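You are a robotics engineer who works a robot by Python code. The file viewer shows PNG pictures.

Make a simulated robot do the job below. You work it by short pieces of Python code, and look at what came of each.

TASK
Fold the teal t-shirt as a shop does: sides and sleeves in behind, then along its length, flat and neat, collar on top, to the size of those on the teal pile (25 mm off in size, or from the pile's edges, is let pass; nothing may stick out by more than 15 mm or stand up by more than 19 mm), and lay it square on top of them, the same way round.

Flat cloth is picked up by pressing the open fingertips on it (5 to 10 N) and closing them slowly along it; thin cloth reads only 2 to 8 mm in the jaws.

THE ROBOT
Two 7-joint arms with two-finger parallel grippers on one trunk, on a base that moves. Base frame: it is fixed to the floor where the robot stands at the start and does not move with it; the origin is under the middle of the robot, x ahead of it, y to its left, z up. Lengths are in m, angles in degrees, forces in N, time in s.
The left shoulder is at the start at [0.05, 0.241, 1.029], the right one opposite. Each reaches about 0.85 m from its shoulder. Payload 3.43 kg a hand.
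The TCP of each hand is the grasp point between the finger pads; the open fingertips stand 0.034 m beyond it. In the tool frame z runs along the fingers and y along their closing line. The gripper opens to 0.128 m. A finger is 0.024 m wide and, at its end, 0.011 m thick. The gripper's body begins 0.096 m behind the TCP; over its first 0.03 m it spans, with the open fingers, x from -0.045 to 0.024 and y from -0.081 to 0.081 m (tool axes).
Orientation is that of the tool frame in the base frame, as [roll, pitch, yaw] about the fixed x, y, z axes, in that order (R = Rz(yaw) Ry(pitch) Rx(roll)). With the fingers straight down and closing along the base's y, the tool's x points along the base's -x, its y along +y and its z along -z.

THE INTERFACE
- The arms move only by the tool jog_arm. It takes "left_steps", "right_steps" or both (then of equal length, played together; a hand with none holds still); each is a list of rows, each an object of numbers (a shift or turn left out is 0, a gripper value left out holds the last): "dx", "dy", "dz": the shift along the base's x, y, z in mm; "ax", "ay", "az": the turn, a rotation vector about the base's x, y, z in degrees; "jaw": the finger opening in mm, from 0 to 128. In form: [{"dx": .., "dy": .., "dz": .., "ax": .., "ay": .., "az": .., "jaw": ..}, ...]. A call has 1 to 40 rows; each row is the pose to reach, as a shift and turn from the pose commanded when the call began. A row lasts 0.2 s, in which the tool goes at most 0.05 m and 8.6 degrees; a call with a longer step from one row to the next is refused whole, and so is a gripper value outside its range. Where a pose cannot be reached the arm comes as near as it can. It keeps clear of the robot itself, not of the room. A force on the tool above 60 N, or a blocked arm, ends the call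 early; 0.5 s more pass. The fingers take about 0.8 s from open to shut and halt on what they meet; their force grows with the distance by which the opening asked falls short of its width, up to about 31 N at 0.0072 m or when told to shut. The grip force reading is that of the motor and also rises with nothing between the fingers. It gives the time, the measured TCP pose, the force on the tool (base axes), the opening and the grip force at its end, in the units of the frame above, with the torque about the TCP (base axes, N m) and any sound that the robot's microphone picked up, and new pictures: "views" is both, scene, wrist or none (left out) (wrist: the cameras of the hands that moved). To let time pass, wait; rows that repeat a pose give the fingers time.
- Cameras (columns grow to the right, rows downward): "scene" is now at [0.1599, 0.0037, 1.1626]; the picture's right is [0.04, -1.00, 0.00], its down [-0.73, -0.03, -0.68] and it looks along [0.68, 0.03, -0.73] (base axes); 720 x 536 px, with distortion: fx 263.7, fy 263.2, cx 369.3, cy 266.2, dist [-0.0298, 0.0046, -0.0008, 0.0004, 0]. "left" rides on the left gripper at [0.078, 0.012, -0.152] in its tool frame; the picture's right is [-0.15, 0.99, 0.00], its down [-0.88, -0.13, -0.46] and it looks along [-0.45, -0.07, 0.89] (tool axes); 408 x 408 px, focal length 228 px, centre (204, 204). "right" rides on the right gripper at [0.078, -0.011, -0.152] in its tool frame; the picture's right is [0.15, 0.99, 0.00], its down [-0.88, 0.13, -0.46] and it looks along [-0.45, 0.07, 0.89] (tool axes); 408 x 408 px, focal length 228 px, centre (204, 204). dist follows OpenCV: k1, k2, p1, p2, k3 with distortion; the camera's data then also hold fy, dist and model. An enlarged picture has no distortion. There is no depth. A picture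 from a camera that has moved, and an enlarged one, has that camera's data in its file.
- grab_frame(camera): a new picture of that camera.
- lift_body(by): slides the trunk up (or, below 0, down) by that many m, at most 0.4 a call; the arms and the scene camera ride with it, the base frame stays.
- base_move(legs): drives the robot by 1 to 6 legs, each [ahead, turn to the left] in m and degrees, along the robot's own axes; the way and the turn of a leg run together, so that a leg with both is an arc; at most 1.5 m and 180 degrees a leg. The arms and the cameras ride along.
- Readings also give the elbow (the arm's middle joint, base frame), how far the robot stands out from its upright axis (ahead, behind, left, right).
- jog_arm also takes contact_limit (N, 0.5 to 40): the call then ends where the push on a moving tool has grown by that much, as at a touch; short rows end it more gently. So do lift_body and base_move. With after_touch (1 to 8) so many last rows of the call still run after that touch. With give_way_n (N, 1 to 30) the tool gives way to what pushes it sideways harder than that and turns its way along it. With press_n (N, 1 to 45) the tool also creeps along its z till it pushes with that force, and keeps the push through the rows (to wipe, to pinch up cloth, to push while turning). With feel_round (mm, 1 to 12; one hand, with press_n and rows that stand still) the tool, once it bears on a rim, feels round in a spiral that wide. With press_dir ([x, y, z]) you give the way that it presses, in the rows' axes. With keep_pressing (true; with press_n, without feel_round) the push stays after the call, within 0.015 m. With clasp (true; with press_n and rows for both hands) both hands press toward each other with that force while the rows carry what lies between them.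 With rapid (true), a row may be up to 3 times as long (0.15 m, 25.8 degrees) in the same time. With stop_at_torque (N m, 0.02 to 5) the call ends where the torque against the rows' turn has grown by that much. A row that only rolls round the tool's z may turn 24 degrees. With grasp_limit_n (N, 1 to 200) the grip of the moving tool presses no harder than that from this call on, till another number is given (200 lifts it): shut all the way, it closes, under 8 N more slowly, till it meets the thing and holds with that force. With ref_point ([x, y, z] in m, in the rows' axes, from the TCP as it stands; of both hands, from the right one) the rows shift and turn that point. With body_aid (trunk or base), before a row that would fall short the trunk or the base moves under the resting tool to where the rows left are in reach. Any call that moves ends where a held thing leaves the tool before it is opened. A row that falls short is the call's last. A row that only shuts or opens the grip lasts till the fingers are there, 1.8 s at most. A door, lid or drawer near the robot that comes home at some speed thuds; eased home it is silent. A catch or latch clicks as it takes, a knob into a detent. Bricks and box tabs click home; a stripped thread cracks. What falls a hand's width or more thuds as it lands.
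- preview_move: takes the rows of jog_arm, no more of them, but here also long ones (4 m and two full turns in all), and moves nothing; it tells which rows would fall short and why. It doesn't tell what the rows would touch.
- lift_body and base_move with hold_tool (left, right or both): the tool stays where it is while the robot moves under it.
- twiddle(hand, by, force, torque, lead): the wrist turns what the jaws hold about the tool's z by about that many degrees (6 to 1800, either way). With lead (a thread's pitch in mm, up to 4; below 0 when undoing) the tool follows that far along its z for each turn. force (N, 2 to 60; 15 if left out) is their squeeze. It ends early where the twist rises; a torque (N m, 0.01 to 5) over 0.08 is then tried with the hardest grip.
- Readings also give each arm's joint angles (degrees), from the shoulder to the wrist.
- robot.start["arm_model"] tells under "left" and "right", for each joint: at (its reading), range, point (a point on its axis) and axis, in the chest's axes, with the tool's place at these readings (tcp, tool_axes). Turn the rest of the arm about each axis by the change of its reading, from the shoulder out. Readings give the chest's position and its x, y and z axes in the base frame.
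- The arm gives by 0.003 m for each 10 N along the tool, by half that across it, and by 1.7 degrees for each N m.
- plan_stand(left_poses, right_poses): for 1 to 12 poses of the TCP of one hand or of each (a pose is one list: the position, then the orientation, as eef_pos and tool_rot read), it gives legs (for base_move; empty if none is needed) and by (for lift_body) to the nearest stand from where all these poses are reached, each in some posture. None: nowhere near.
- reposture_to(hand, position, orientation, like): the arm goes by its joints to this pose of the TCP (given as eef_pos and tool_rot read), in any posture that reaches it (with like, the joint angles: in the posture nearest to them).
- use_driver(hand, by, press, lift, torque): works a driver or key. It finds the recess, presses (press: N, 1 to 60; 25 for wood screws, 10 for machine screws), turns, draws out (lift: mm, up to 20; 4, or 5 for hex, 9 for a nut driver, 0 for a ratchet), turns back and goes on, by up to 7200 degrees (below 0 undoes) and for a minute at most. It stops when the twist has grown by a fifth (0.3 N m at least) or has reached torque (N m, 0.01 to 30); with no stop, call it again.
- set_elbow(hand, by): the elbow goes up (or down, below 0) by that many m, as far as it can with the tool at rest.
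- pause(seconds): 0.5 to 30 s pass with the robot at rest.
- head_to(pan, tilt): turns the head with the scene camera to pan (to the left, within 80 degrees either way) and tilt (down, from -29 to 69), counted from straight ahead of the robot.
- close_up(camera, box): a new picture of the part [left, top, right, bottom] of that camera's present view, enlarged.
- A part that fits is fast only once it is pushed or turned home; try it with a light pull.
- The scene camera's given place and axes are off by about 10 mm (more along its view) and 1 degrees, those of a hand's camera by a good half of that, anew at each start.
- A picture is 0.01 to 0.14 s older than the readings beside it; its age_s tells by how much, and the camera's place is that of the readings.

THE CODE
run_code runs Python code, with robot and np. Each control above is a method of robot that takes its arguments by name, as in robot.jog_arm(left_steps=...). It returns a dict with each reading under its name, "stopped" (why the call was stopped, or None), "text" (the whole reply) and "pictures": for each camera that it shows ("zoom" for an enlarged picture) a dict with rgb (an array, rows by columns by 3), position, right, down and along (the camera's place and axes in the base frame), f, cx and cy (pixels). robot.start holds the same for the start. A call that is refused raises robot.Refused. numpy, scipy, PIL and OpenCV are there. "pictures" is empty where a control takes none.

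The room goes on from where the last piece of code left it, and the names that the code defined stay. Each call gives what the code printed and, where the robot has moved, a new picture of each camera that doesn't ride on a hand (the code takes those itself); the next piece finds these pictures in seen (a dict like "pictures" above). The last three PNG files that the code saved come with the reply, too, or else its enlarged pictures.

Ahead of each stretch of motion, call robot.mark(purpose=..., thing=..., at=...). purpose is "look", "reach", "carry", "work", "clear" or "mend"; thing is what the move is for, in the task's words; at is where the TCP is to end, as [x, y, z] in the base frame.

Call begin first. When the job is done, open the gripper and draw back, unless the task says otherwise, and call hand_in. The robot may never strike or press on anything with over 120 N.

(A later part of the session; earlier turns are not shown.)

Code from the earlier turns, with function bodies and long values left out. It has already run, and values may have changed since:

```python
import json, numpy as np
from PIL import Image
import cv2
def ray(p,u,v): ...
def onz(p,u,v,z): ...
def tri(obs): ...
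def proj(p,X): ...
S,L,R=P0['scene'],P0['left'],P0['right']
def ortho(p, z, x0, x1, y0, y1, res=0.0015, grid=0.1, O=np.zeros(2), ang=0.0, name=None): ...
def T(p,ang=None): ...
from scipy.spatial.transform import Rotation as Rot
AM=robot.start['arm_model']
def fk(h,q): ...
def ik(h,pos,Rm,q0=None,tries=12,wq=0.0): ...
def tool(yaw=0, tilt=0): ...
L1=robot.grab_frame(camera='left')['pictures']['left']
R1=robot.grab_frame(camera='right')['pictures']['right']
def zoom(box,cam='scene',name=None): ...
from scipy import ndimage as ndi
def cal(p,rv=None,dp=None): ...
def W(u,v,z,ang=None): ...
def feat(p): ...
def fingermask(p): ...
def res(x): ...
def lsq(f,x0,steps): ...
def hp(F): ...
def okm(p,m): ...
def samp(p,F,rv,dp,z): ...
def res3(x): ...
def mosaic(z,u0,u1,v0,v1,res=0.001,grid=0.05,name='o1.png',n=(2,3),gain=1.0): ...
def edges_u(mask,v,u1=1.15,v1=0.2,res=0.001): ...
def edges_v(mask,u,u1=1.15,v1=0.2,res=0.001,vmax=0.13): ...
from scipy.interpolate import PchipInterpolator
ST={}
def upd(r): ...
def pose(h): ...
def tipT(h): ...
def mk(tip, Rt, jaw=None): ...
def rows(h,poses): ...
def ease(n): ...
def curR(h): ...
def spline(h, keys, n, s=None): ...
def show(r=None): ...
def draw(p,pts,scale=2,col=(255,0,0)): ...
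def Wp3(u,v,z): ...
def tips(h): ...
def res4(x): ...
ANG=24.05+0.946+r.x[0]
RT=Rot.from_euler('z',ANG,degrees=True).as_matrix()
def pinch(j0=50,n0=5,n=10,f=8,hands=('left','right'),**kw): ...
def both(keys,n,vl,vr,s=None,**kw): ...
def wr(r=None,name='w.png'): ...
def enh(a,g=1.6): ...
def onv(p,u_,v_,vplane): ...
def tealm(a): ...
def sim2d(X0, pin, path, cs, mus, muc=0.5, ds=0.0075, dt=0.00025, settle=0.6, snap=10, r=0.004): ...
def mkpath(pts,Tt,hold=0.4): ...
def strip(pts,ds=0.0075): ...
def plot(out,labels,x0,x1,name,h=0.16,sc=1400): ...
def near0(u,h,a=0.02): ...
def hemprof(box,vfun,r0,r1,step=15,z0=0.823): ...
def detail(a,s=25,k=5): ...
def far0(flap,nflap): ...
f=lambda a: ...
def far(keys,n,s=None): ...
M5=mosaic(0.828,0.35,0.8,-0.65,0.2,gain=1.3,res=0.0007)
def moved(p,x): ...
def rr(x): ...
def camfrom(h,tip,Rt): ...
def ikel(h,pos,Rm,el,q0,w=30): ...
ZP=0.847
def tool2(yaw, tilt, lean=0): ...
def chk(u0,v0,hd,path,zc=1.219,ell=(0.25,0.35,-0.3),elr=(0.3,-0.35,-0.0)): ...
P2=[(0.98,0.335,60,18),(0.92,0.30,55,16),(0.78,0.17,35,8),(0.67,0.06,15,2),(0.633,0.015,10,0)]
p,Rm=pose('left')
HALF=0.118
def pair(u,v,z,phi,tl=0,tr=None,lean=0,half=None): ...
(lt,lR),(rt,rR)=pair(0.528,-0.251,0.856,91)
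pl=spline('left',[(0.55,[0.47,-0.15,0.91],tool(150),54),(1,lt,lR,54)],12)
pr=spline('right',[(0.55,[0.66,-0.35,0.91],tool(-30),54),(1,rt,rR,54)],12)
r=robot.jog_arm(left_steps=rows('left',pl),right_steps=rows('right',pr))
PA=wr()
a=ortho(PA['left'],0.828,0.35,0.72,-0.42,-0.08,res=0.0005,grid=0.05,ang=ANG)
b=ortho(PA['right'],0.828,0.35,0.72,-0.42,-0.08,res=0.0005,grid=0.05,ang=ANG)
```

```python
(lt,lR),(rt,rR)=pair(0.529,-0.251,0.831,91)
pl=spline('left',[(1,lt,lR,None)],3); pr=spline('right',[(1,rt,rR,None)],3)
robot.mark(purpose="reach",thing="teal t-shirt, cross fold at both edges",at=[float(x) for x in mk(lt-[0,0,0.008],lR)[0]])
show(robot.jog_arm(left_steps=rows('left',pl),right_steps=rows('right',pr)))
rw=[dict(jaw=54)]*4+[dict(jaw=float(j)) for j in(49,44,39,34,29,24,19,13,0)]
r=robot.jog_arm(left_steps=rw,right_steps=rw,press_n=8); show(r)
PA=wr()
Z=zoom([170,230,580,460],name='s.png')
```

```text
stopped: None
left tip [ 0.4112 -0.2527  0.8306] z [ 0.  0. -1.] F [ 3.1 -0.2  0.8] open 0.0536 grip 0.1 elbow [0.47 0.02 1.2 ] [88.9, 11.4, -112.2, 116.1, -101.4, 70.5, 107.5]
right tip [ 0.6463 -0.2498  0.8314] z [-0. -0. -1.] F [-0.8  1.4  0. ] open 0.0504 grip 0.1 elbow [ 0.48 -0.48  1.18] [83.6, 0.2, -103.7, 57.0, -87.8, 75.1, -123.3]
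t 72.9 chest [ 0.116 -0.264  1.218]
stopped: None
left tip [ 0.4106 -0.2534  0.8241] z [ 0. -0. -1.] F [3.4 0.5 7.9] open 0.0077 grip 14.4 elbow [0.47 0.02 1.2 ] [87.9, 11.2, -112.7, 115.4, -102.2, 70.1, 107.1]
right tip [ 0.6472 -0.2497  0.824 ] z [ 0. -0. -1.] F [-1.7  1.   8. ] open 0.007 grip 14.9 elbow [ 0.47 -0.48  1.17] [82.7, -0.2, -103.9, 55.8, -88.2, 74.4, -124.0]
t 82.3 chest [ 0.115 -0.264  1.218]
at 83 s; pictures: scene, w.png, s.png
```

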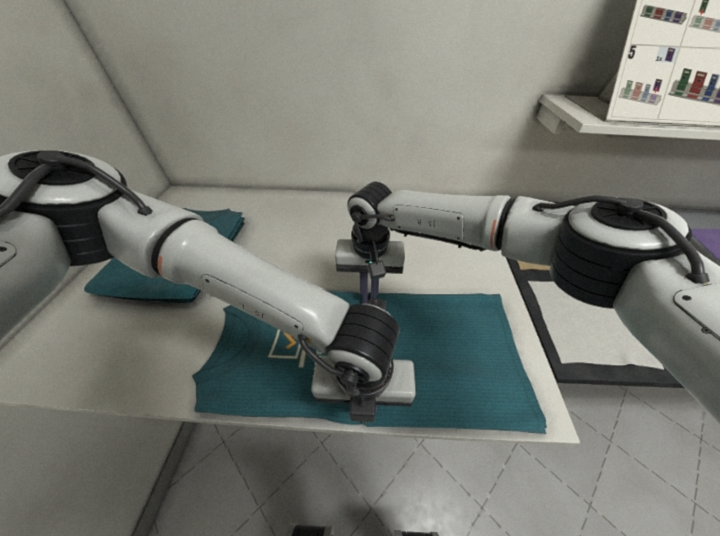

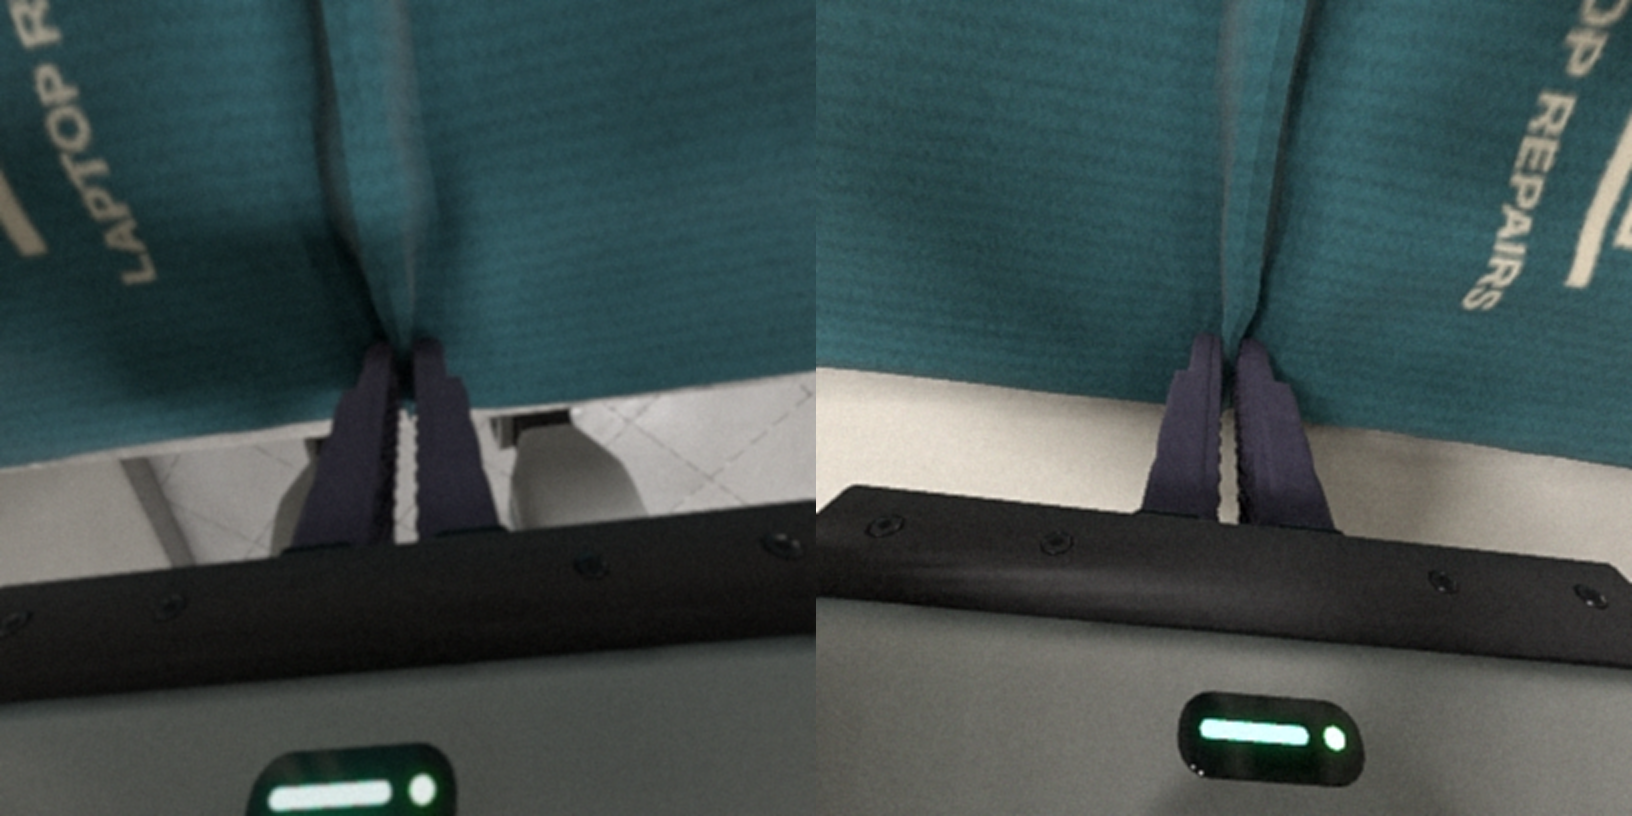

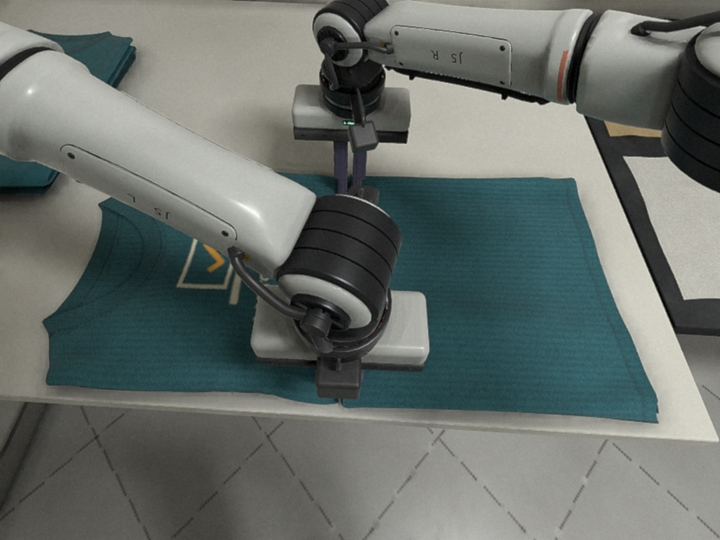

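```python
M6=mosaic(0.828,0.35,0.8,-0.65,0.2,gain=1.3,res=0.0007)
def ends(M,u,res=0.0007,u1=0.8,v1=0.2):
    m=ndi.binary_opening(tealm(ndi.gaussian_filter(M,(1,1,0))),iterations=2); i=np.where(m[int((u1-u)/res)])[0]; v=v1-i*res; v=v[v<0.13]; return round(v.max(),4),round(v.min(),4)
for u in(0.41,0.45,0.49,0.53,0.6,0.645): print(u,ends(M5,u),ends(M6,u))
def pairpath(keys,n,s=None):
    # keys: (t,u,v,z,phi,tiltL,tiltR,lean); first key is the present state at t=0
    K=np.array(keys,float); pc=PchipInterpolator(K[:,0],K[:,1:]); pl=[];pr=[]
    for t in (ease(n) if s is None else s):
        (lt,lR),(rt,rR)=pair(*pc(min(t,1))); pl.append(mk(lt,lR)); pr.append(mk(rt,rR))
    return pl,pr
def prev(pl,pr):
    t=robot.preview_move(left_steps=rows('left',pl),right_steps=rows('right',pr))['text']; print(t)
    st=max(np.linalg.norm(a[0]-b[0]) for p_ in(pl,pr) for a,b in zip(p_[1:],p_)); ro=max(np.degrees(Rot.from_matrix(a[1]@b[1].T).magnitude()) for p_ in(pl,pr) for a,b in zip(p_[1:],p_))
    print('max step',round(st,3),round(ro,1)); return t.startswith('every')
LIFT=[(0,0.529,-0.2515,0.823,91,0,0,0),(0.07,0.529,-0.248,0.85,91,0,2,0),(0.28,0.529,-0.19,0.925,91,4,14,0),(0.55,0.529,-0.11,1.025,90,8,28,0),(0.8,0.535,-0.07,1.125,84,12,36,0),(1,0.55,-0.09,1.185,65,20,40,0)]
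pl,pr=pairpath(LIFT,22); prev(pl,pr)
```

```text
0.41 (np.float64(0.0698), np.float64(-0.5959)) (np.float64(0.0516), np.float64(-0.5728))
0.45 (np.float64(0.0978), np.float64(-0.5931)) (np.float64(0.0803), np.float64(-0.5693))
0.49 (np.float64(0.081), np.float64(-0.5896)) (np.float64(0.0628), np.float64(-0.5651))
0.53 (np.float64(0.0782), np.float64(-0.5868)) (np.float64(0.06), np.float64(-0.563))
0.6 (np.float64(0.1006), np.float64(-0.5896)) (np.float64(0.0824), np.float64(-0.5651))
0.645 (np.float64(0.0824), np.float64(-0.5896)) (np.float64(-0.1899), np.float64(-0.5644))
every row is in reach
max step 0.027 4.3
at 87 s; pictures: scene, o1.png
```

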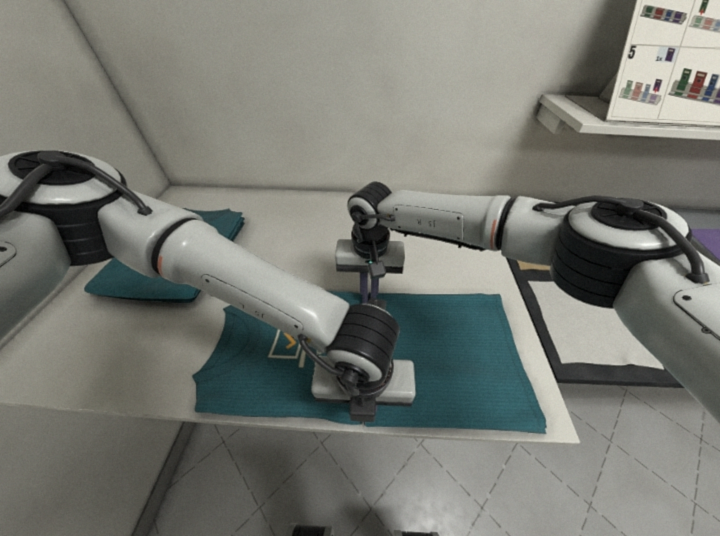

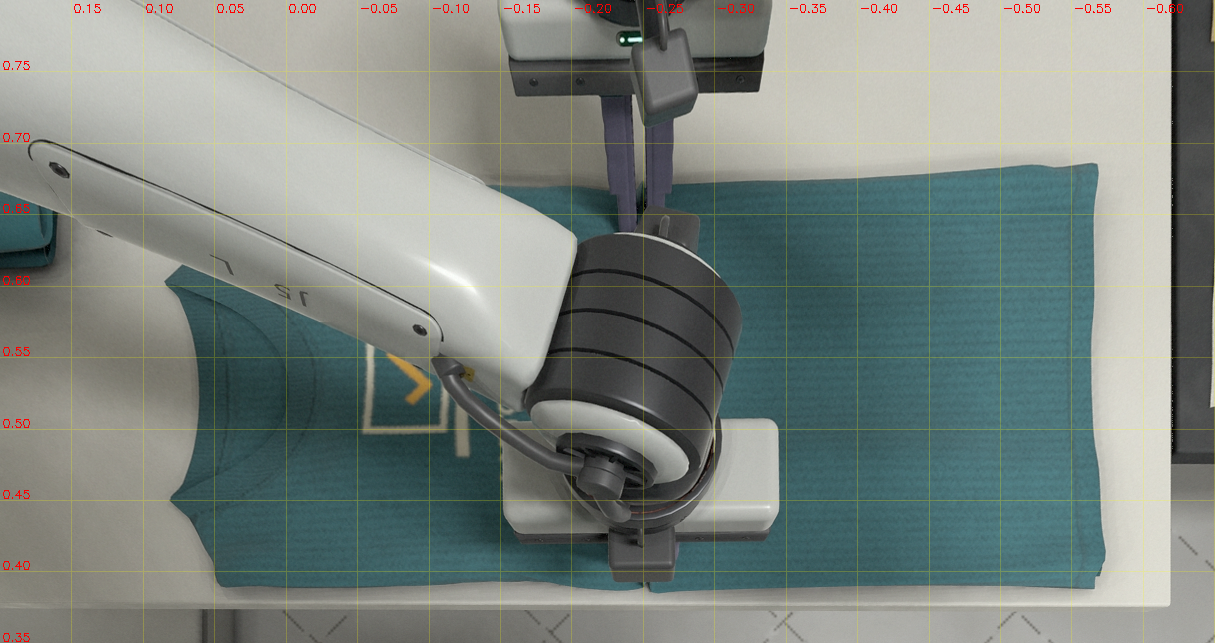

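```python
robot.mark(purpose="work",thing="teal t-shirt, fold along its length",at=[float(x) for x in pl[-1][0]])
r=robot.jog_arm(left_steps=rows('left',pl),right_steps=rows('right',pr)); show(r)
PA=wr()
```

```text
stopped: None
left tip [ 0.4432 -0.0394  1.1818] z [ 0.15  0.32 -0.94] F [ 1.8 -0.8 -2.8] open 0.0077 grip 13.6 elbow [0.32 0.16 1.42] [143.4, 39.9, -102.5, 120.4, -57.2, 106.2, 49.0]
right tip [ 0.6563 -0.1399  1.1801] z [ 0.27  0.59 -0.76] F [ 3.8  2.9 -2.7] open 0.0063 grip 12.5 elbow [ 0.46 -0.56  1.3 ] [105.1, 14.2, -80.2, 79.7, -79.9, 65.6, -85.7]
t 92.3 chest [ 0.116 -0.264  1.219]
at 93 s; pictures: scene, w.png
```

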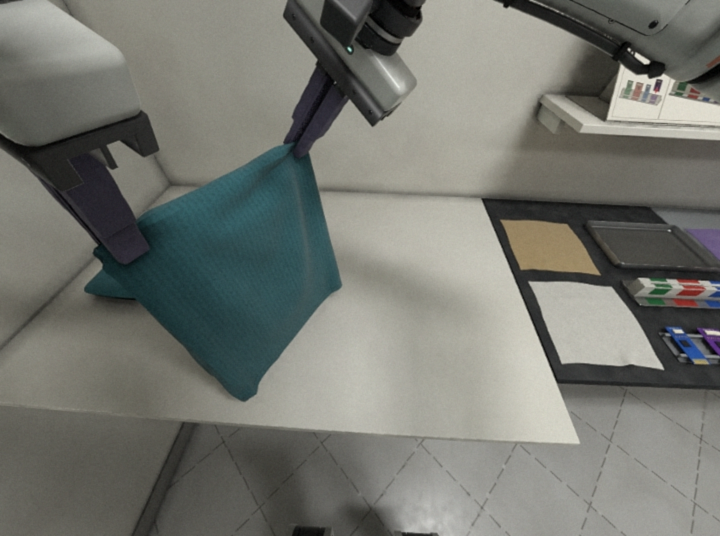

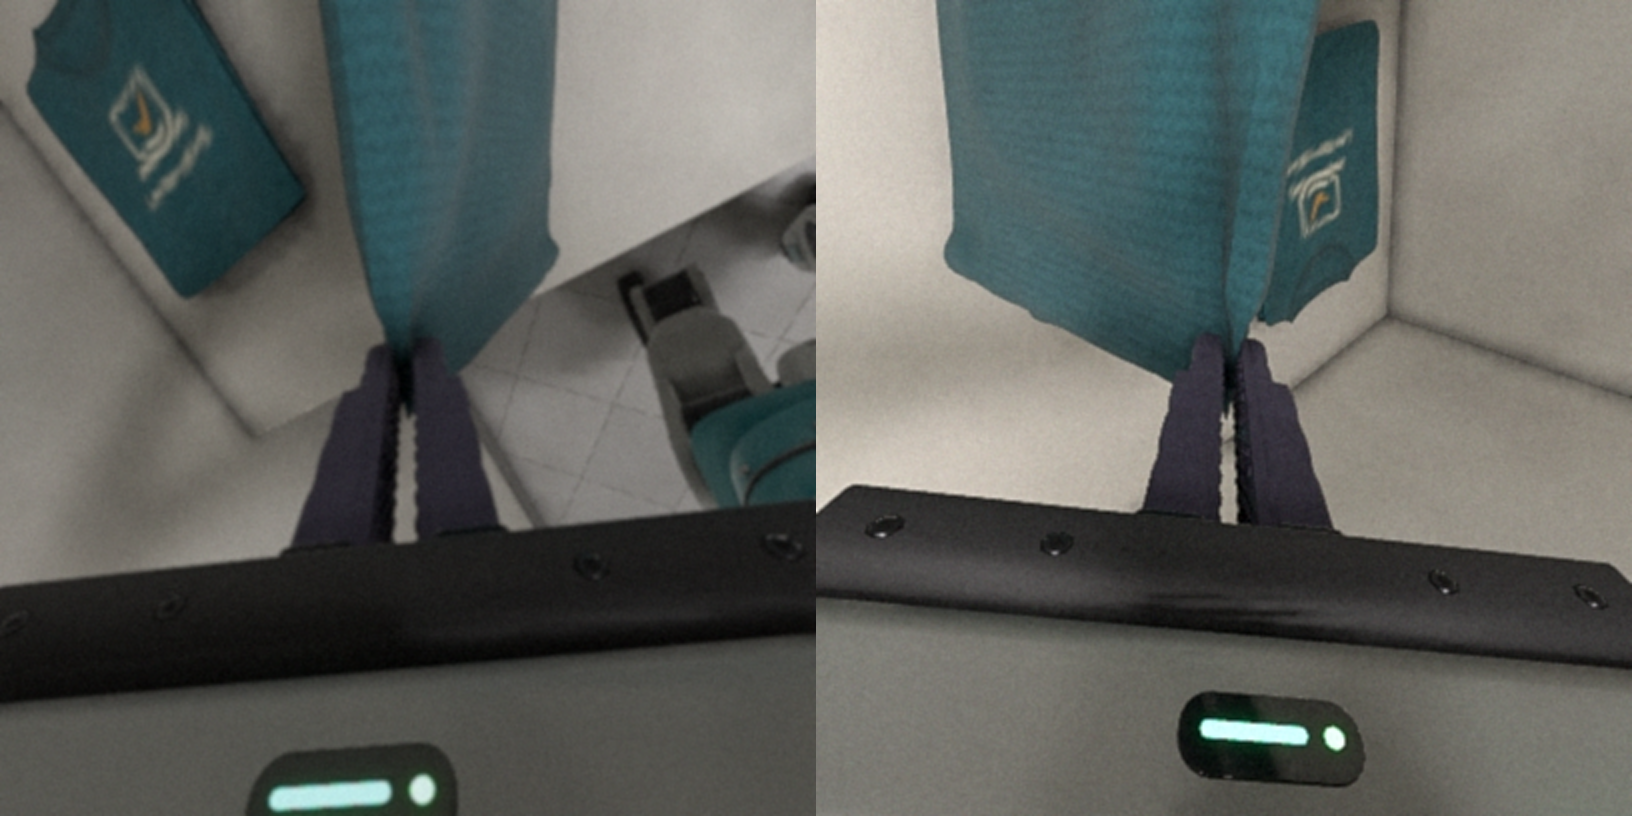

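```python
ZL=zoom([0,0,160,160],cam='left'); ZR=zoom([200,0,330,175],cam='right')
ims=[ortho(p,0.842,0.55,1.02,0.1,0.55,res=0.0006,grid=0.05,ang=ANG) for p in(ZL,ZR)]
Image.fromarray(enh(np.hstack(ims),1.5)).save('o2.png')
Zs=cal(zoom([60,130,420,410])); Image.fromarray(enh(Zs['rgb'])).save('s.png')
Zq=zoom([215,115,295,175],cam='right'); Image.fromarray(cv2.resize(enh(Zq['rgb'],1.6),None,fx=2,fy=2,interpolation=cv2.INTER_CUBIC)).save('w.png')
Sx=cal(robot.grab_frame(camera='scene')['pictures']['scene'])
for o in[[(Sx,245,401),(PA['left'],279,126)],[(Sx,342,286),(PA['right'],64.5,130)]]:
    X,e=tri(o); print(T(X).round(3),e)
```

```text
[ 0.411 -0.062  0.865] [0.0107, 0.0107]
[ 0.654 -0.187  0.872] [0.0002, 0.0002]
at 94 s; pictures: o2.png, s.png, w.png
```

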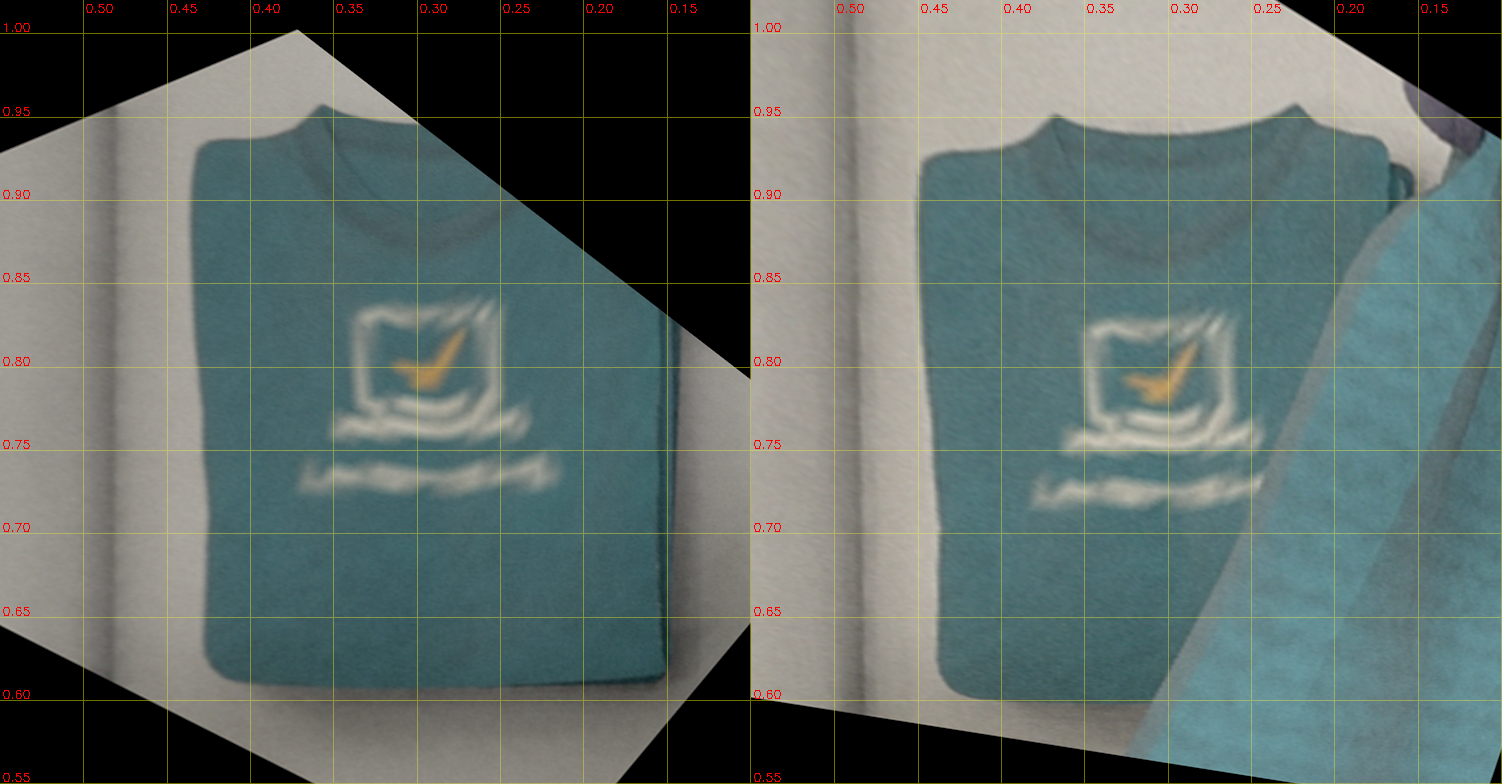

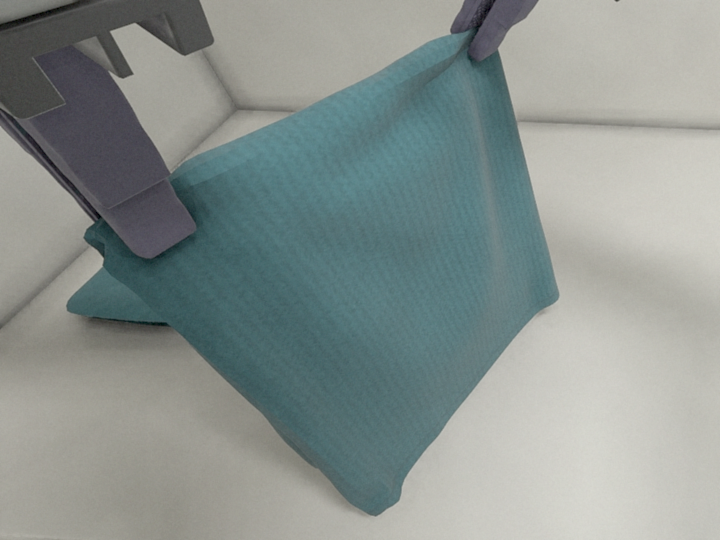

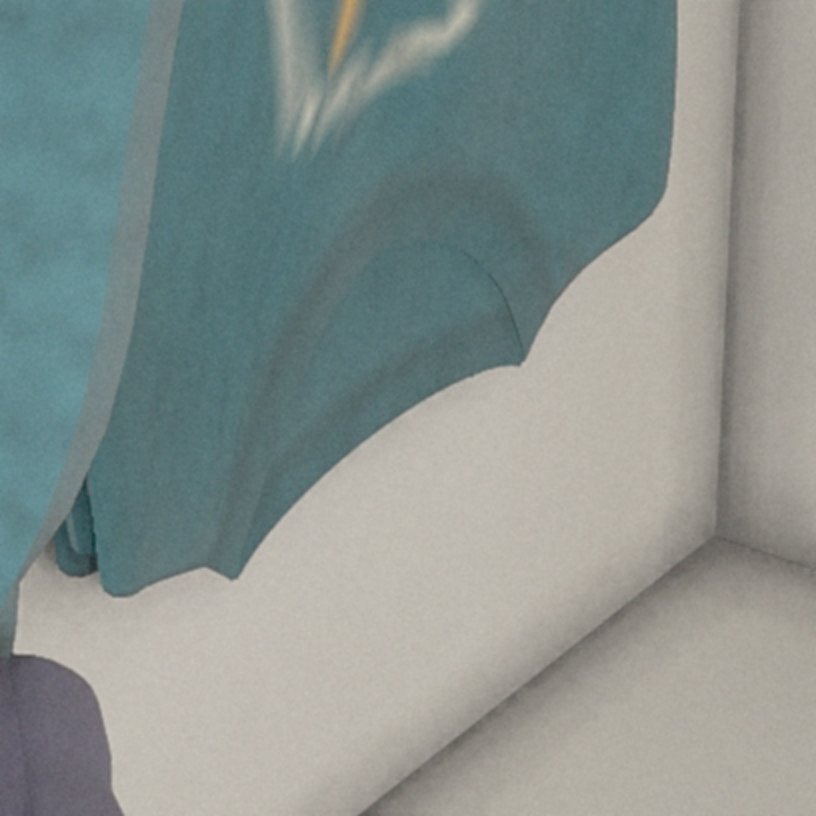

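```python
def track(h,q,poses,O,Rc,Wt=np.ones(7)):
    q=np.array(q,float); m=AM[h]; lo=np.array(m['range'])[:,0]+1; hi=np.array(m['range'])[:,1]-1; out=[]
    for p,Rb,_ in poses:
        pt=Rc.T@(p-O); Rt=Rc.T@Rb
        for it in range(12):
            p0,R0,_=fk(h,q); e=np.r_[pt-p0,Rot.from_matrix(Rt@R0.T).as_rotvec()]
            J=np.zeros((6,7))
            for i in range(7):
                dq=q.copy(); dq[i]+=0.01; p1,R1_,_=fk(h,dq); J[:,i]=np.r_[p1-p0,Rot.from_matrix(R1_@R0.T).as_rotvec()]/np.radians(0.01)
            w=Wt.copy()
            for k in range(3):
                d=w*(J.T@np.linalg.solve((J*w)@J.T+1e-5*np.eye(6),e*0.6)); bad=((q+np.degrees(d))>hi)|((q+np.degrees(d))<lo)
                if not bad.any(): break
                w[bad]=1e-6
            q=np.clip(q+np.degrees(d),lo,hi)
        out.append((q.copy(),T(Rc@fk(h,q)[2][3]+O),np.linalg.norm(e[:3])))
    return out
O=np.array(ST['chest position']); Rc=Rot.from_euler('z',25.45,degrees=True).as_matrix()
for h,q,ps in(('left',[87.9,11.2,-112.7,115.4,-102.2,70.1,107.1],pl),('right',[82.7,-0.2,-103.9,55.8,-88.2,74.4,-124.0],pr)):
    o=track(h,q,ps,O,Rc); print(h,o[-1][0].round(0),o[-1][1].round(2),ST[h+'_joint angles'],T(ST[h+'_elbow']).round(2))
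TURN=[(0,0.55,-0.09,1.181,65,20,40,0),(0.5,0.68,-0.13,1.21,28,45,55,0),(1,0.79,-0.15,1.22,-5,65,65,0)]
pl,pr=pairpath(TURN,18); prev(pl,pr)
for h,ps in(('left',pl),('right',pr)):
    o=track(h,ST[h+'_joint angles'],ps,O,Rc); print(h,o[-1][0].round(0),o[-1][1].round(2))
```

```text
left [132.  41. -90. 120. -60. 114.  53.] [0.35 0.17 1.39] [143.4, 39.9, -102.5, 120.4, -57.2, 106.2, 49.0] [0.32 0.16 1.42]
right [106.  14. -81.  79. -79.  65. -86.] [ 0.46 -0.56  1.31] [105.1, 14.2, -80.2, 79.7, -79.9, 65.6, -85.7] [ 0.46 -0.56  1.3 ]
every row is in reach
max step 0.023 5.8
left [ 123.   50. -112.  104. -125.   49.  -23.] [0.35 0.2  1.33]
right [ 112.   10.  -96.   89. -133.   83.   -2.] [ 0.46 -0.54  1.33]
at 94 s; pictures: scene
```

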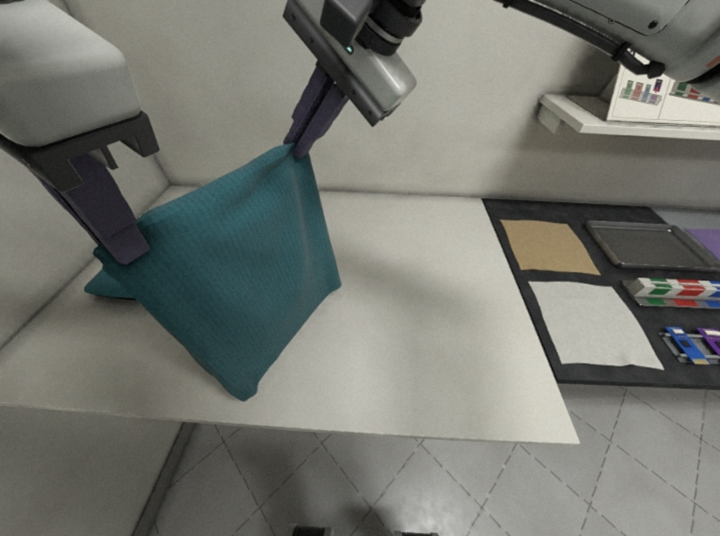

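```python
ZP=0.845
def lay(t0=60,l0=15,t1=10):
    return [(0,0.975,0.294,ZP+0.305,0,t0,t0,l0),(0.14,0.915,0.294,ZP+0.272,0,t0-4,t0-4,l0*0.85),(0.5,0.79,0.294,ZP+0.165,0,(t0+t1)/2,(t0+t1)/2,l0*0.4),(0.82,0.675,0.294,ZP+0.062,0,t1+5,t1+5,0),(1,0.634,0.294,ZP+0.017,0,t1,t1,0)]
def evalstand(u0,v0,hd,dz,L_,carry=(0.674,0.114,1.22,-5,65)):
    O=RT@np.array([u0,v0,1.219]); Rc=Rot.from_euler('z',ANG+hd,degrees=True).as_matrix()
    c=np.array([u0,v0])+Rot.from_euler('z',hd,degrees=True).as_matrix()[:2,:2]@np.array(carry[:2])
    a=pairpath([(0,c[0],c[1],carry[2],carry[3]+hd,carry[4],carry[4],0),(1,)+L_[0][1:]],6,s=np.linspace(0,1,6)); b=pairpath(L_,12)
    for k,(h,q) in enumerate((('left',[123,50,-112,104,-125,49,-23.]),('right',[112,10,-96,89,-133,83,-2.]))):
        if h=='left':
            p,Rb,_=a[k][0]; q=np.array(q)
            e0=fk(h,q)[2][3]
            for s_ in np.linspace(0.2,1,5):
                best=ikel(h,Rc.T@(p-O),Rc.T@Rb,np.array([0.28,e0[1]-0.1*s_,e0[2]+dz*s_]),q); q=best[1]
        o=track(h,q,a[k]+b[k],O,Rc)
        print(' ',h,'start',o[0][0].round(0),o[0][1].round(2),'maxv',round(max(x[1][1] for x in o),3),'err',round(max(x[2] for x in o),4),'min q4',round(min(x[0][3] for x in o)),'end',o[-1][0].round(0),o[-1][1].round(2))
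for st in[(0.21,-0.03,9),(0.21,-0.07,14)]:
    for dz in(0.0,-0.2,-0.3,0.2):
        print(st,dz); evalstand(*st,dz,lay())
```

```text
(0.21, -0.03, 9) 0.0
  left start [ 129.   49. -119.  104. -125.   46.  -20.] [0.36 0.46 1.35] maxv 0.501 err 0.0 min q4 61 end [ 112.   61. -137.  100.  -88.   53.  -64.] [0.34 0.5  1.27]
  right start [ 112.    9.  -96.   88. -133.   83.   -2.] [ 0.59 -0.25  1.33] maxv -0.122 err 0.0 min q4 41 end [  79.  -14.  -95.   67. -109.   84.    1.] [ 0.57 -0.12  1.16]
(0.21, -0.03, 9) -0.2
  left start [  62.   30.  -25.  104. -151.   85.  -64.] [0.44 0.4  1.11] maxv 0.466 err 0.0 min q4 61 end [  30.   50.  -23.  100. -125.   97.  -77.] [0.3  0.47 1.05]
  right start [ 112.    9.  -96.   88. -133.   83.   -2.] [ 0.59 -0.25  1.33] maxv -0.122 err 0.0 min q4 41 end [  79.  -14.  -95.   67. -109.   84.    1.] [ 0.57 -0.12  1.16]
(0.21, -0.03, 9) -0.3
  left start [  58.   21.  -16.  104. -158.   90.  -73.] [0.46 0.36 1.08] maxv 0.447 err 0.0 min q4 61 end [  27.   45.  -16.  100. -130.  102.  -80.] [0.31 0.45 1.03]
  right start [ 112.    9.  -96.   88. -133.   83.   -2.] [ 0.59 -0.25  1.33] maxv -0.122 err 0.0 min q4 41 end [  79.  -14.  -95.   67. -109.   84.    1.] [ 0.57 -0.12  1.16]
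(0.21, -0.03, 9) 0.2
  left start [ 145.   38. -144.  104. -124.   32.   -5.] [0.35 0.42 1.42] maxv 0.492 err 0.0 min q4 61 end [ 118.   57. -146.  100.  -84.   48.  -64.] [0.35 0.49 1.29]
  right start [ 112.    9.  -96.   88. -133.   83.   -2.] [ 0.59 -0.25  1.33] maxv -0.122 err 0.0 min q4 41 end [  79.  -14.  -95.   67. -109.   84.    1.] [ 0.57 -0.12  1.16]
(0.21, -0.07, 14) 0.0
  left start [ 129.   49. -119.  104. -125.   46.  -20.] [0.32 0.43 1.35] maxv 0.458 err 0.0 min q4 46 end [ 107.   55. -132.   89.  -82.   53.  -74.] [0.32 0.46 1.26]
  right start [ 112.    9.  -96.   88. -133.   83.   -2.] [ 0.6  -0.25  1.33] maxv -0.122 err 0.0 min q4 37 end [  79.  -16.  -93.   60. -109.   85.    2.] [ 0.57 -0.12  1.16]
(0.21, -0.07, 14) -0.2
  left start [  62.   30.  -25.  104. -151.   85.  -64.] [0.41 0.38 1.11] maxv 0.423 err 0.0 min q4 46 end [  38.   46.  -28.   89. -126.   96.  -85.] [0.3  0.42 1.06]
  right start [ 112.    9.  -96.   88. -133.   83.   -2.] [ 0.6  -0.25  1.33] maxv -0.122 err 0.0 min q4 37 end [  79.  -16.  -93.   60. -109.   85.    2.] [ 0.57 -0.12  1.16]
(0.21, -0.07, 14) -0.3
  left start [  58.   21.  -16.  104. -158.   90.  -73.] [0.42 0.34 1.08] maxv 0.391 err 0.0 min q4 46 end [  34.   37.  -15.   89. -136.  103.  -91.] [0.31 0.39 1.02]
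  right start [ 112.    9.  -96.   88. -133.   83.   -2.] [ 0.6  -0.25  1.33] maxv -0.122 err 0.0 min q4 37 end [  79.  -16.  -93.   60. -109.   85.    2.] [ 0.57 -0.12  1.16]
(0.21, -0.07, 14) 0.2
  left start [ 145.   38. -144.  104. -124.   32.   -5.] [0.31 0.39 1.42] maxv 0.444 err 0.0 min q4 46 end [ 115.   49. -146.   89.  -73.   46.  -77.] [0.34 0.44 1.29]
  right start [ 112.    9.  -96.   88. -133.   83.   -2.] [ 0.6  -0.25  1.33] maxv -0.122 err 0.0 min q4 37 end [  79.  -16.  -93.   60. -109.   85.    2.] [ 0.57 -0.12  1.16]
at 94 s; pictures: none, as the robot has not moved
```

```python
for st in[(0.195,-0.06,13),(0.195,-0.08,15),(0.20,-0.07,14)]:
    for dz in(-0.22,-0.3):
        print(st,dz); evalstand(*st,dz,lay(62,16,8))
Zb=zoom([290,80,408,260],cam='left'); Image.fromarray(cv2.resize(enh(Zb['rgb'],1.8),None,fx=2,fy=2,interpolation=cv2.INTER_CUBIC)).save('w.png')
Zc=cal(zoom([270,500,460,536])); Image.fromarray(enh(Zc['rgb'],1.8)).save('s.png')
X,e=tri([(Sx,312,527),(PA['left'],333,136)]); print('knee',T(X).round(3),e)
```

```text
(0.195, -0.06, 13) -0.22
  left start [  61.   28.  -23.  104. -152.   87.  -66.] [0.4  0.38 1.1 ] maxv 0.417 err 0.0 min q4 45 end [  40.   41.  -26.   86. -130.  100.  -86.] [0.31 0.42 1.05]
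  right start [ 112.    9.  -96.   88. -133.   83.   -2.] [ 0.58 -0.25  1.33] maxv -0.119 err 0.0 min q4 36 end [  79.  -15.  -92.   57. -108.   84.   -3.] [ 0.56 -0.12  1.16]
(0.195, -0.06, 13) -0.3
  left start [  58.   21.  -16.  104. -158.   90.  -73.] [0.42 0.35 1.08] maxv 0.409 err 0.0 min q4 45 end [  39.   39.  -22.   86. -133.  102.  -88.] [0.31 0.41 1.04]
  right start [ 112.    9.  -96.   88. -133.   83.   -2.] [ 0.58 -0.25  1.33] maxv -0.119 err 0.0 min q4 36 end [  79.  -15.  -92.   57. -108.   84.   -3.] [ 0.56 -0.12  1.16]
(0.195, -0.08, 15) -0.22
  left start [  61.   28.  -23.  104. -152.   87.  -66.] [0.39 0.36 1.1 ] maxv 0.397 err 0.0 min q4 36 end [  43.   40.  -28.   81. -130.   99.  -90.] [0.31 0.4  1.05]
  right start [ 112.    9.  -96.   88. -133.   83.   -2.] [ 0.59 -0.25  1.33] maxv -0.119 err 0.0 min q4 31 end [  78.  -17.  -91.   52. -108.   84.   -4.] [ 0.55 -0.12  1.16]
(0.195, -0.08, 15) -0.3
  left start [  58.   21.  -16.  104. -158.   90.  -73.] [0.4  0.33 1.08] maxv 0.382 err 0.0 min q4 36 end [  41.   36.  -21.   81. -136.  102.  -93.] [0.31 0.38 1.04]
  right start [ 112.    9.  -96.   88. -133.   83.   -2.] [ 0.59 -0.25  1.33] maxv -0.119 err 0.0 min q4 31 end [  78.  -17.  -91.   52. -108.   84.   -4.] [ 0.55 -0.12  1.16]
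(0.2, -0.07, 14) -0.22
  left start [  61.   28.  -23.  104. -152.   87.  -66.] [0.4  0.37 1.1 ] maxv 0.409 err 0.0 min q4 44 end [  41.   41.  -27.   85. -129.  100.  -88.] [0.31 0.41 1.05]
  right start [ 112.    9.  -96.   88. -133.   83.   -2.] [ 0.59 -0.25  1.33] maxv -0.12 err 0.0 min q4 36 end [  78.  -16.  -92.   56. -108.   84.   -3.] [ 0.56 -0.12  1.16]
(0.2, -0.07, 14) -0.3
  left start [  58.   21.  -16.  104. -158.   90.  -73.] [0.41 0.34 1.08] maxv 0.397 err 0.0 min q4 44 end [  39.   38.  -21.   85. -134.  102.  -90.] [0.31 0.4  1.04]
  right start [ 112.    9.  -96.   88. -133.   83.   -2.] [ 0.59 -0.25  1.33] maxv -0.12 err 0.0 min q4 36 end [  78.  -16.  -92.   56. -108.   84.   -3.] [ 0.56 -0.12  1.16]
knee [ 0.237 -0.144  0.448] [0.0096, 0.0096]
at 94 s; pictures: w.png, s.png
```

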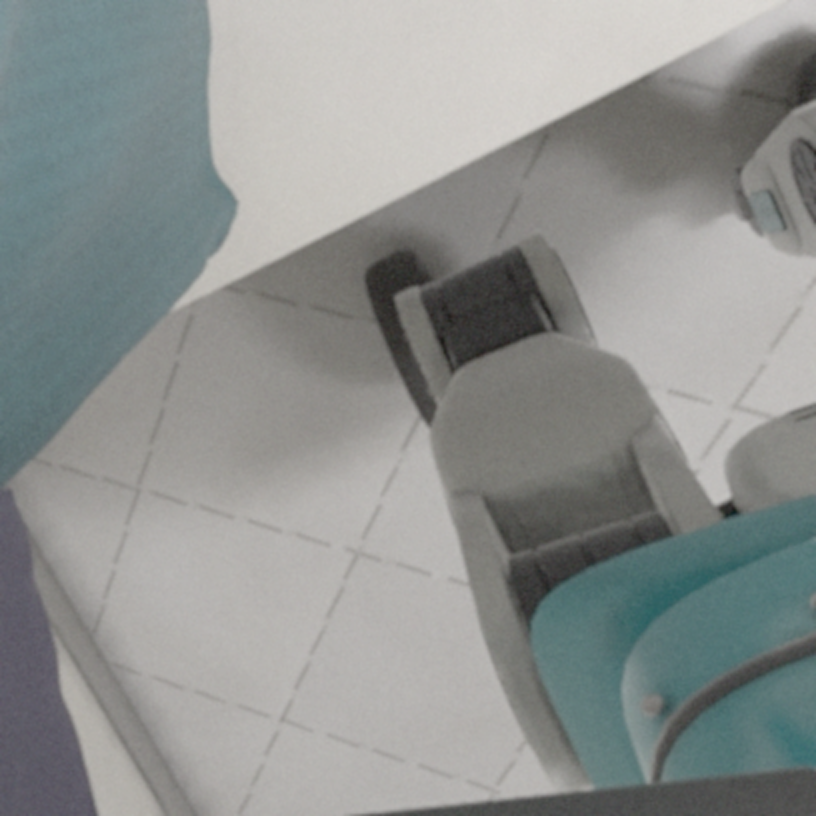

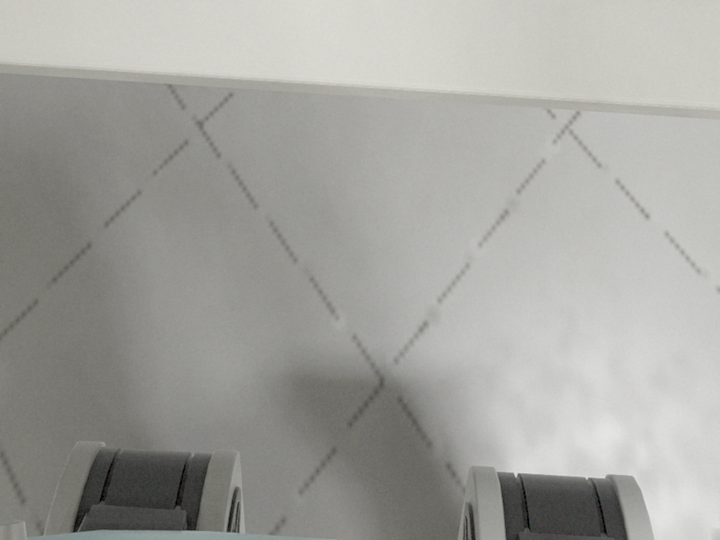

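```python
pl,pr=pairpath(TURN,18)
robot.mark(purpose="carry",thing="folded teal t-shirt, to the teal pile",at=[float(x) for x in pl[-1][0]])
show(robot.jog_arm(left_steps=rows('left',pl),right_steps=rows('right',pr)))
r=robot.set_elbow(hand='left',by=-0.25); show(r); print(r['text'][:300])
PA=wr()
```

```text
stopped: None
left tip [ 0.8005 -0.0322  1.2198] z [ 0.9  -0.08 -0.43] F [-1.1 -0.3 -3.8] open 0.0073 grip 12.7 elbow [0.35 0.2  1.33] [123.2, 49.6, -111.9, 103.3, -124.9, 49.4, -23.6]
right tip [ 0.7792 -0.2671  1.2198] z [ 0.9  -0.08 -0.42] F [ 1.3  8.1 -2.5] open 0.0059 grip 11.8 elbow [ 0.45 -0.53  1.34] [113.7, 9.4, -97.8, 88.7, -131.7, 82.1, -1.0]
t 98.6 chest [ 0.116 -0.264  1.219]
stopped: None
left tip [ 0.801  -0.0324  1.219 ] z [ 0.9  -0.08 -0.43] F [-0.5 -2.2 -3.8] open 0.0073 grip 12.8 elbow [0.42 0.09 1.08] [59.0, 21.3, -17.1, 103.2, -156.9, 89.3, -72.0]
right tip [ 0.7795 -0.2669  1.2201] z [ 0.9  -0.08 -0.42] F [ 1.9  8.2 -3.3] open 0.0059 grip 12.1 elbow [ 0.45 -0.53  1.34] [114.0, 9.4, -97.9, 88.6, -131.4, 81.9, -1.1]
t 101.4 chest [ 0.117 -0.264  1.218]
time: 101.4
left_eef_pos: [0.7108, 0.2985, 1.2335]
left_tool_rot: [-115.3, 0.2, -70.1]
left_force: [0.5, -2.2, -3.8]
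left_moment: [0.63, -0.63, 0.23]
left_opening: 0.0073
left_grip_force: 12.8
left_joint angles: [59.0, 21.3, -17.1, 103.2, -156.9, 89.3, -72.0]
left_elbow: [0.347, 0.257, 1.084]
right_
at 102 s; pictures: scene, w.png
```

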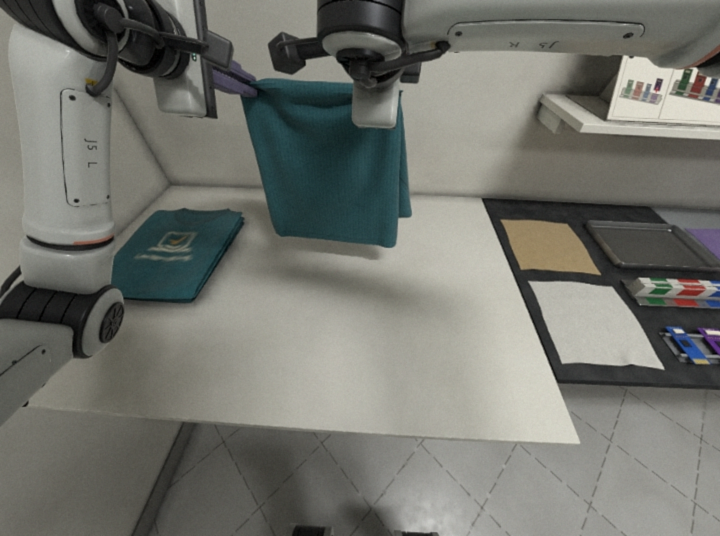

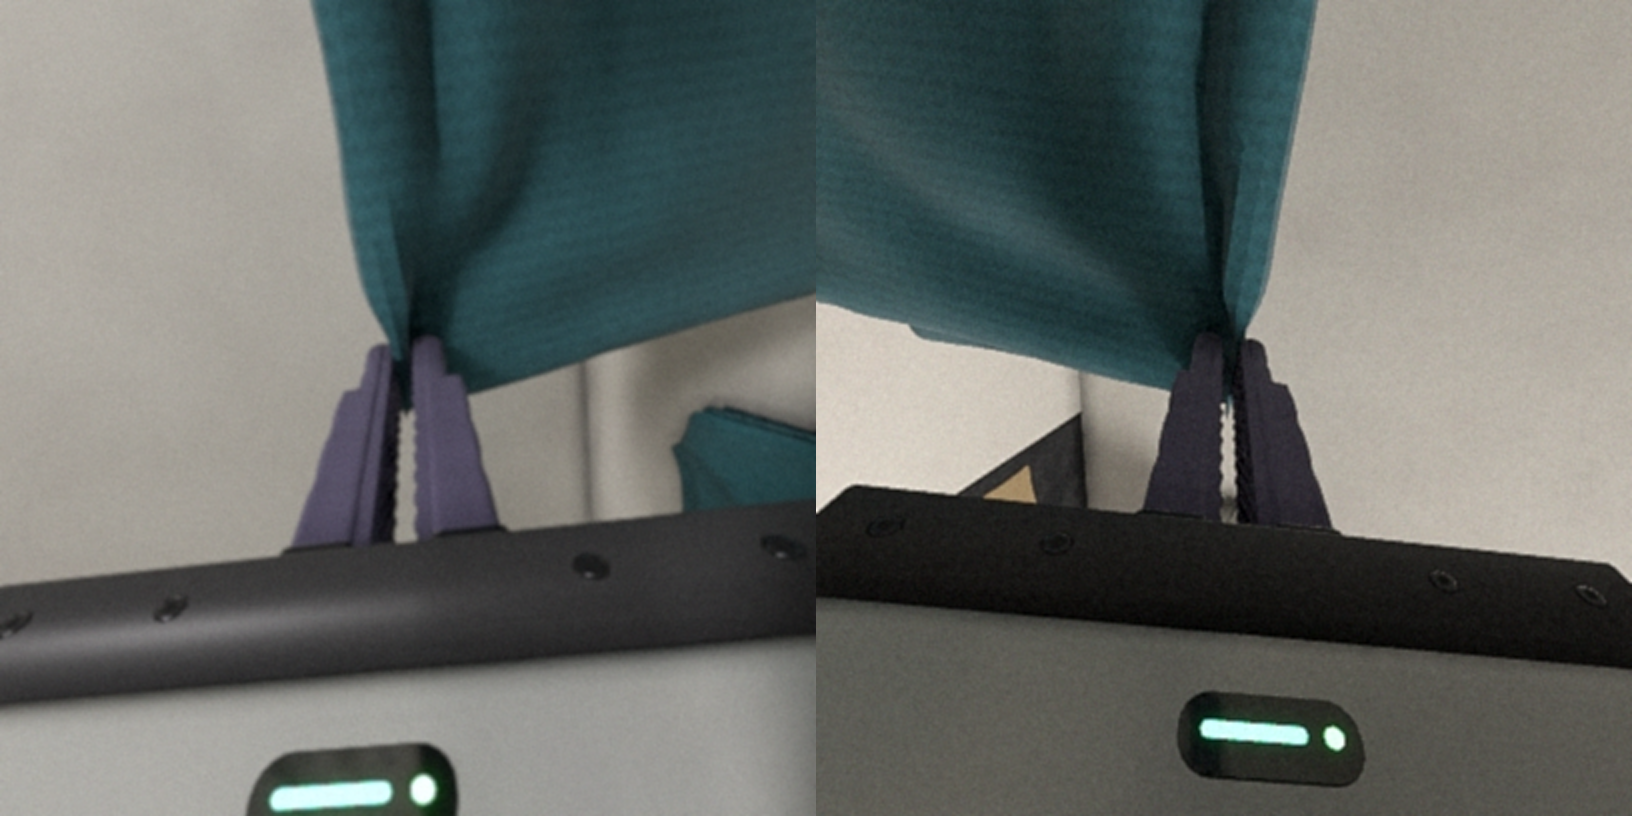

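```python
Zs=cal(zoom([215,60,475,260])); Image.fromarray(enh(Zs['rgb'])).save('s.png')
Zq=zoom([0,110,200,220],cam='right'); Image.fromarray(cv2.resize(enh(Zq['rgb'],1.6),None,fx=2,fy=2,interpolation=cv2.INTER_CUBIC)).save('w.png')
Sx=cal(robot.grab_frame(camera='scene')['pictures']['scene'])
X,e=tri([(Sx,411.5,216),(PA['right'],48,166)]); print('shoulder corner',T(X).round(3),e)
def onu(p,a,b,uplane):
    o,d=ray(p,a,b); o=T(o); d=T(d); return o+d*(uplane-o[0])/d[0]
for uv in[(396,246),(277,235)]: print([T(onz(Sx,*uv,z)).round(3) for z in(0.89,0.90,0.91)])
```

```text
shoulder corner [ 0.813 -0.339  0.951] [0.004, 0.004]
[array([ 0.773, -0.309,  0.89 ]), array([ 0.762, -0.308,  0.9  ]), array([ 0.752, -0.307,  0.91 ])]
[array([ 0.794, -0.003,  0.89 ]), array([ 0.783, -0.008,  0.9  ]), array([ 0.772, -0.014,  0.91 ])]
at 102 s; pictures: s.png, w.png
```

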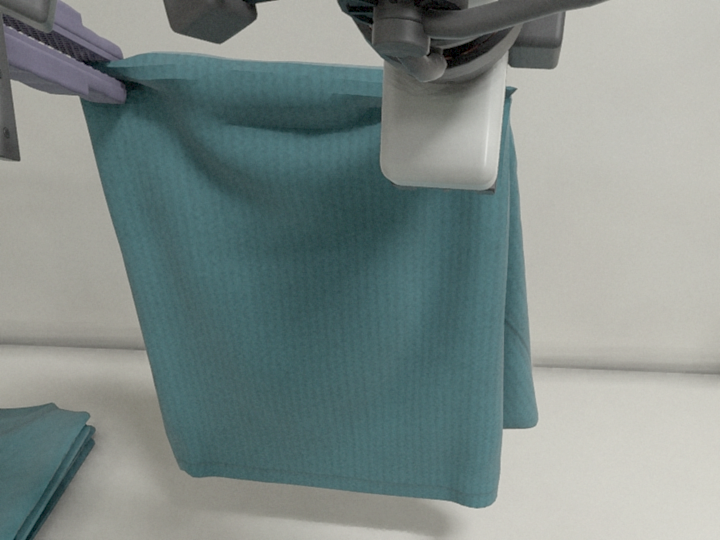

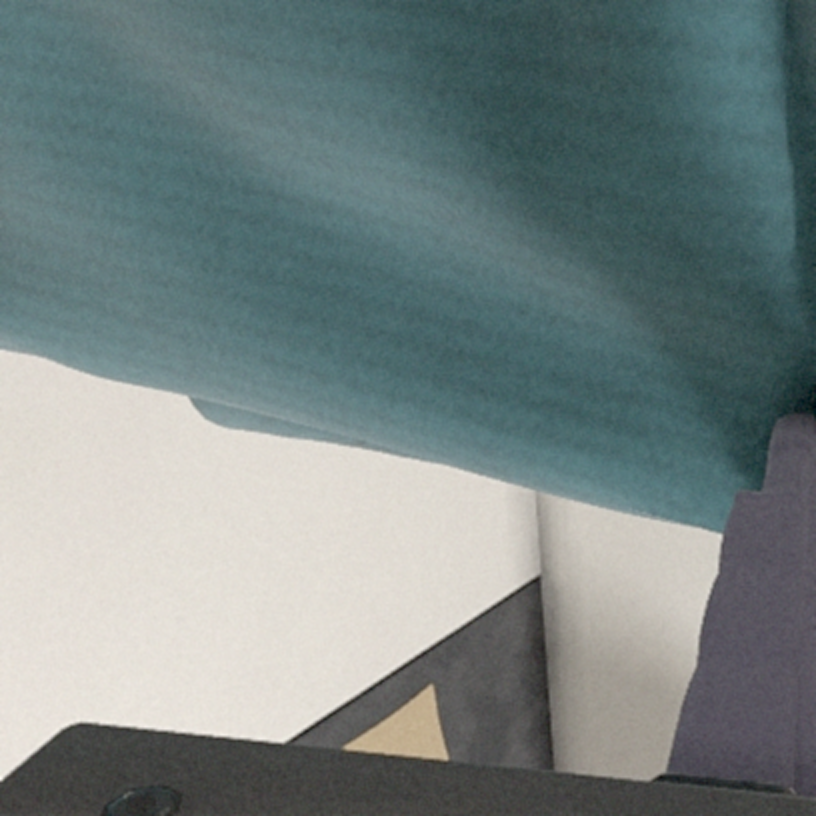

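```python
def Ru(b): return Rot.from_euler('x',b,degrees=True).as_matrix()
Lt0,LR0,Rt0,RR0=tipT('left'),curR('left'),tipT('right'),curR('right')
pr=spline('right',[(1,Rt0+[0,0.004,0],Ru(28)@RR0,None)],7)
print(robot.preview_move(right_steps=rows('right',pr))['text'])
robot.mark(purpose="mend",thing="teal t-shirt, right side rolled open",at=[float(x) for x in pr[-1][0]])
show(robot.jog_arm(right_steps=rows('right',pr)))
Zs=cal(zoom([215,60,475,260])); Image.fromarray(enh(Zs['rgb'])).save('s.png'); PA=wr()
```

```text
every row is in reach
stopped: None
left tip [ 0.8009 -0.0326  1.2195] z [ 0.9  -0.08 -0.43] F [ 0.  -2.1 -3.9] open 0.0073 grip 13.1 elbow [0.42 0.09 1.08] [59.0, 21.4, -17.3, 103.3, -157.0, 89.2, -71.9]
right tip [ 0.78   -0.2635  1.22  ] z [ 0.9   0.13 -0.42] F [ 5.3  8.  -2.1] open 0.0053 grip 30.7 elbow [ 0.45 -0.59  1.31] [107.2, 19.2, -90.0, 95.9, -136.1, 73.5, 18.2]
t 104.1 chest [ 0.116 -0.264  1.218]
at 105 s; pictures: scene, s.png, w.png
```

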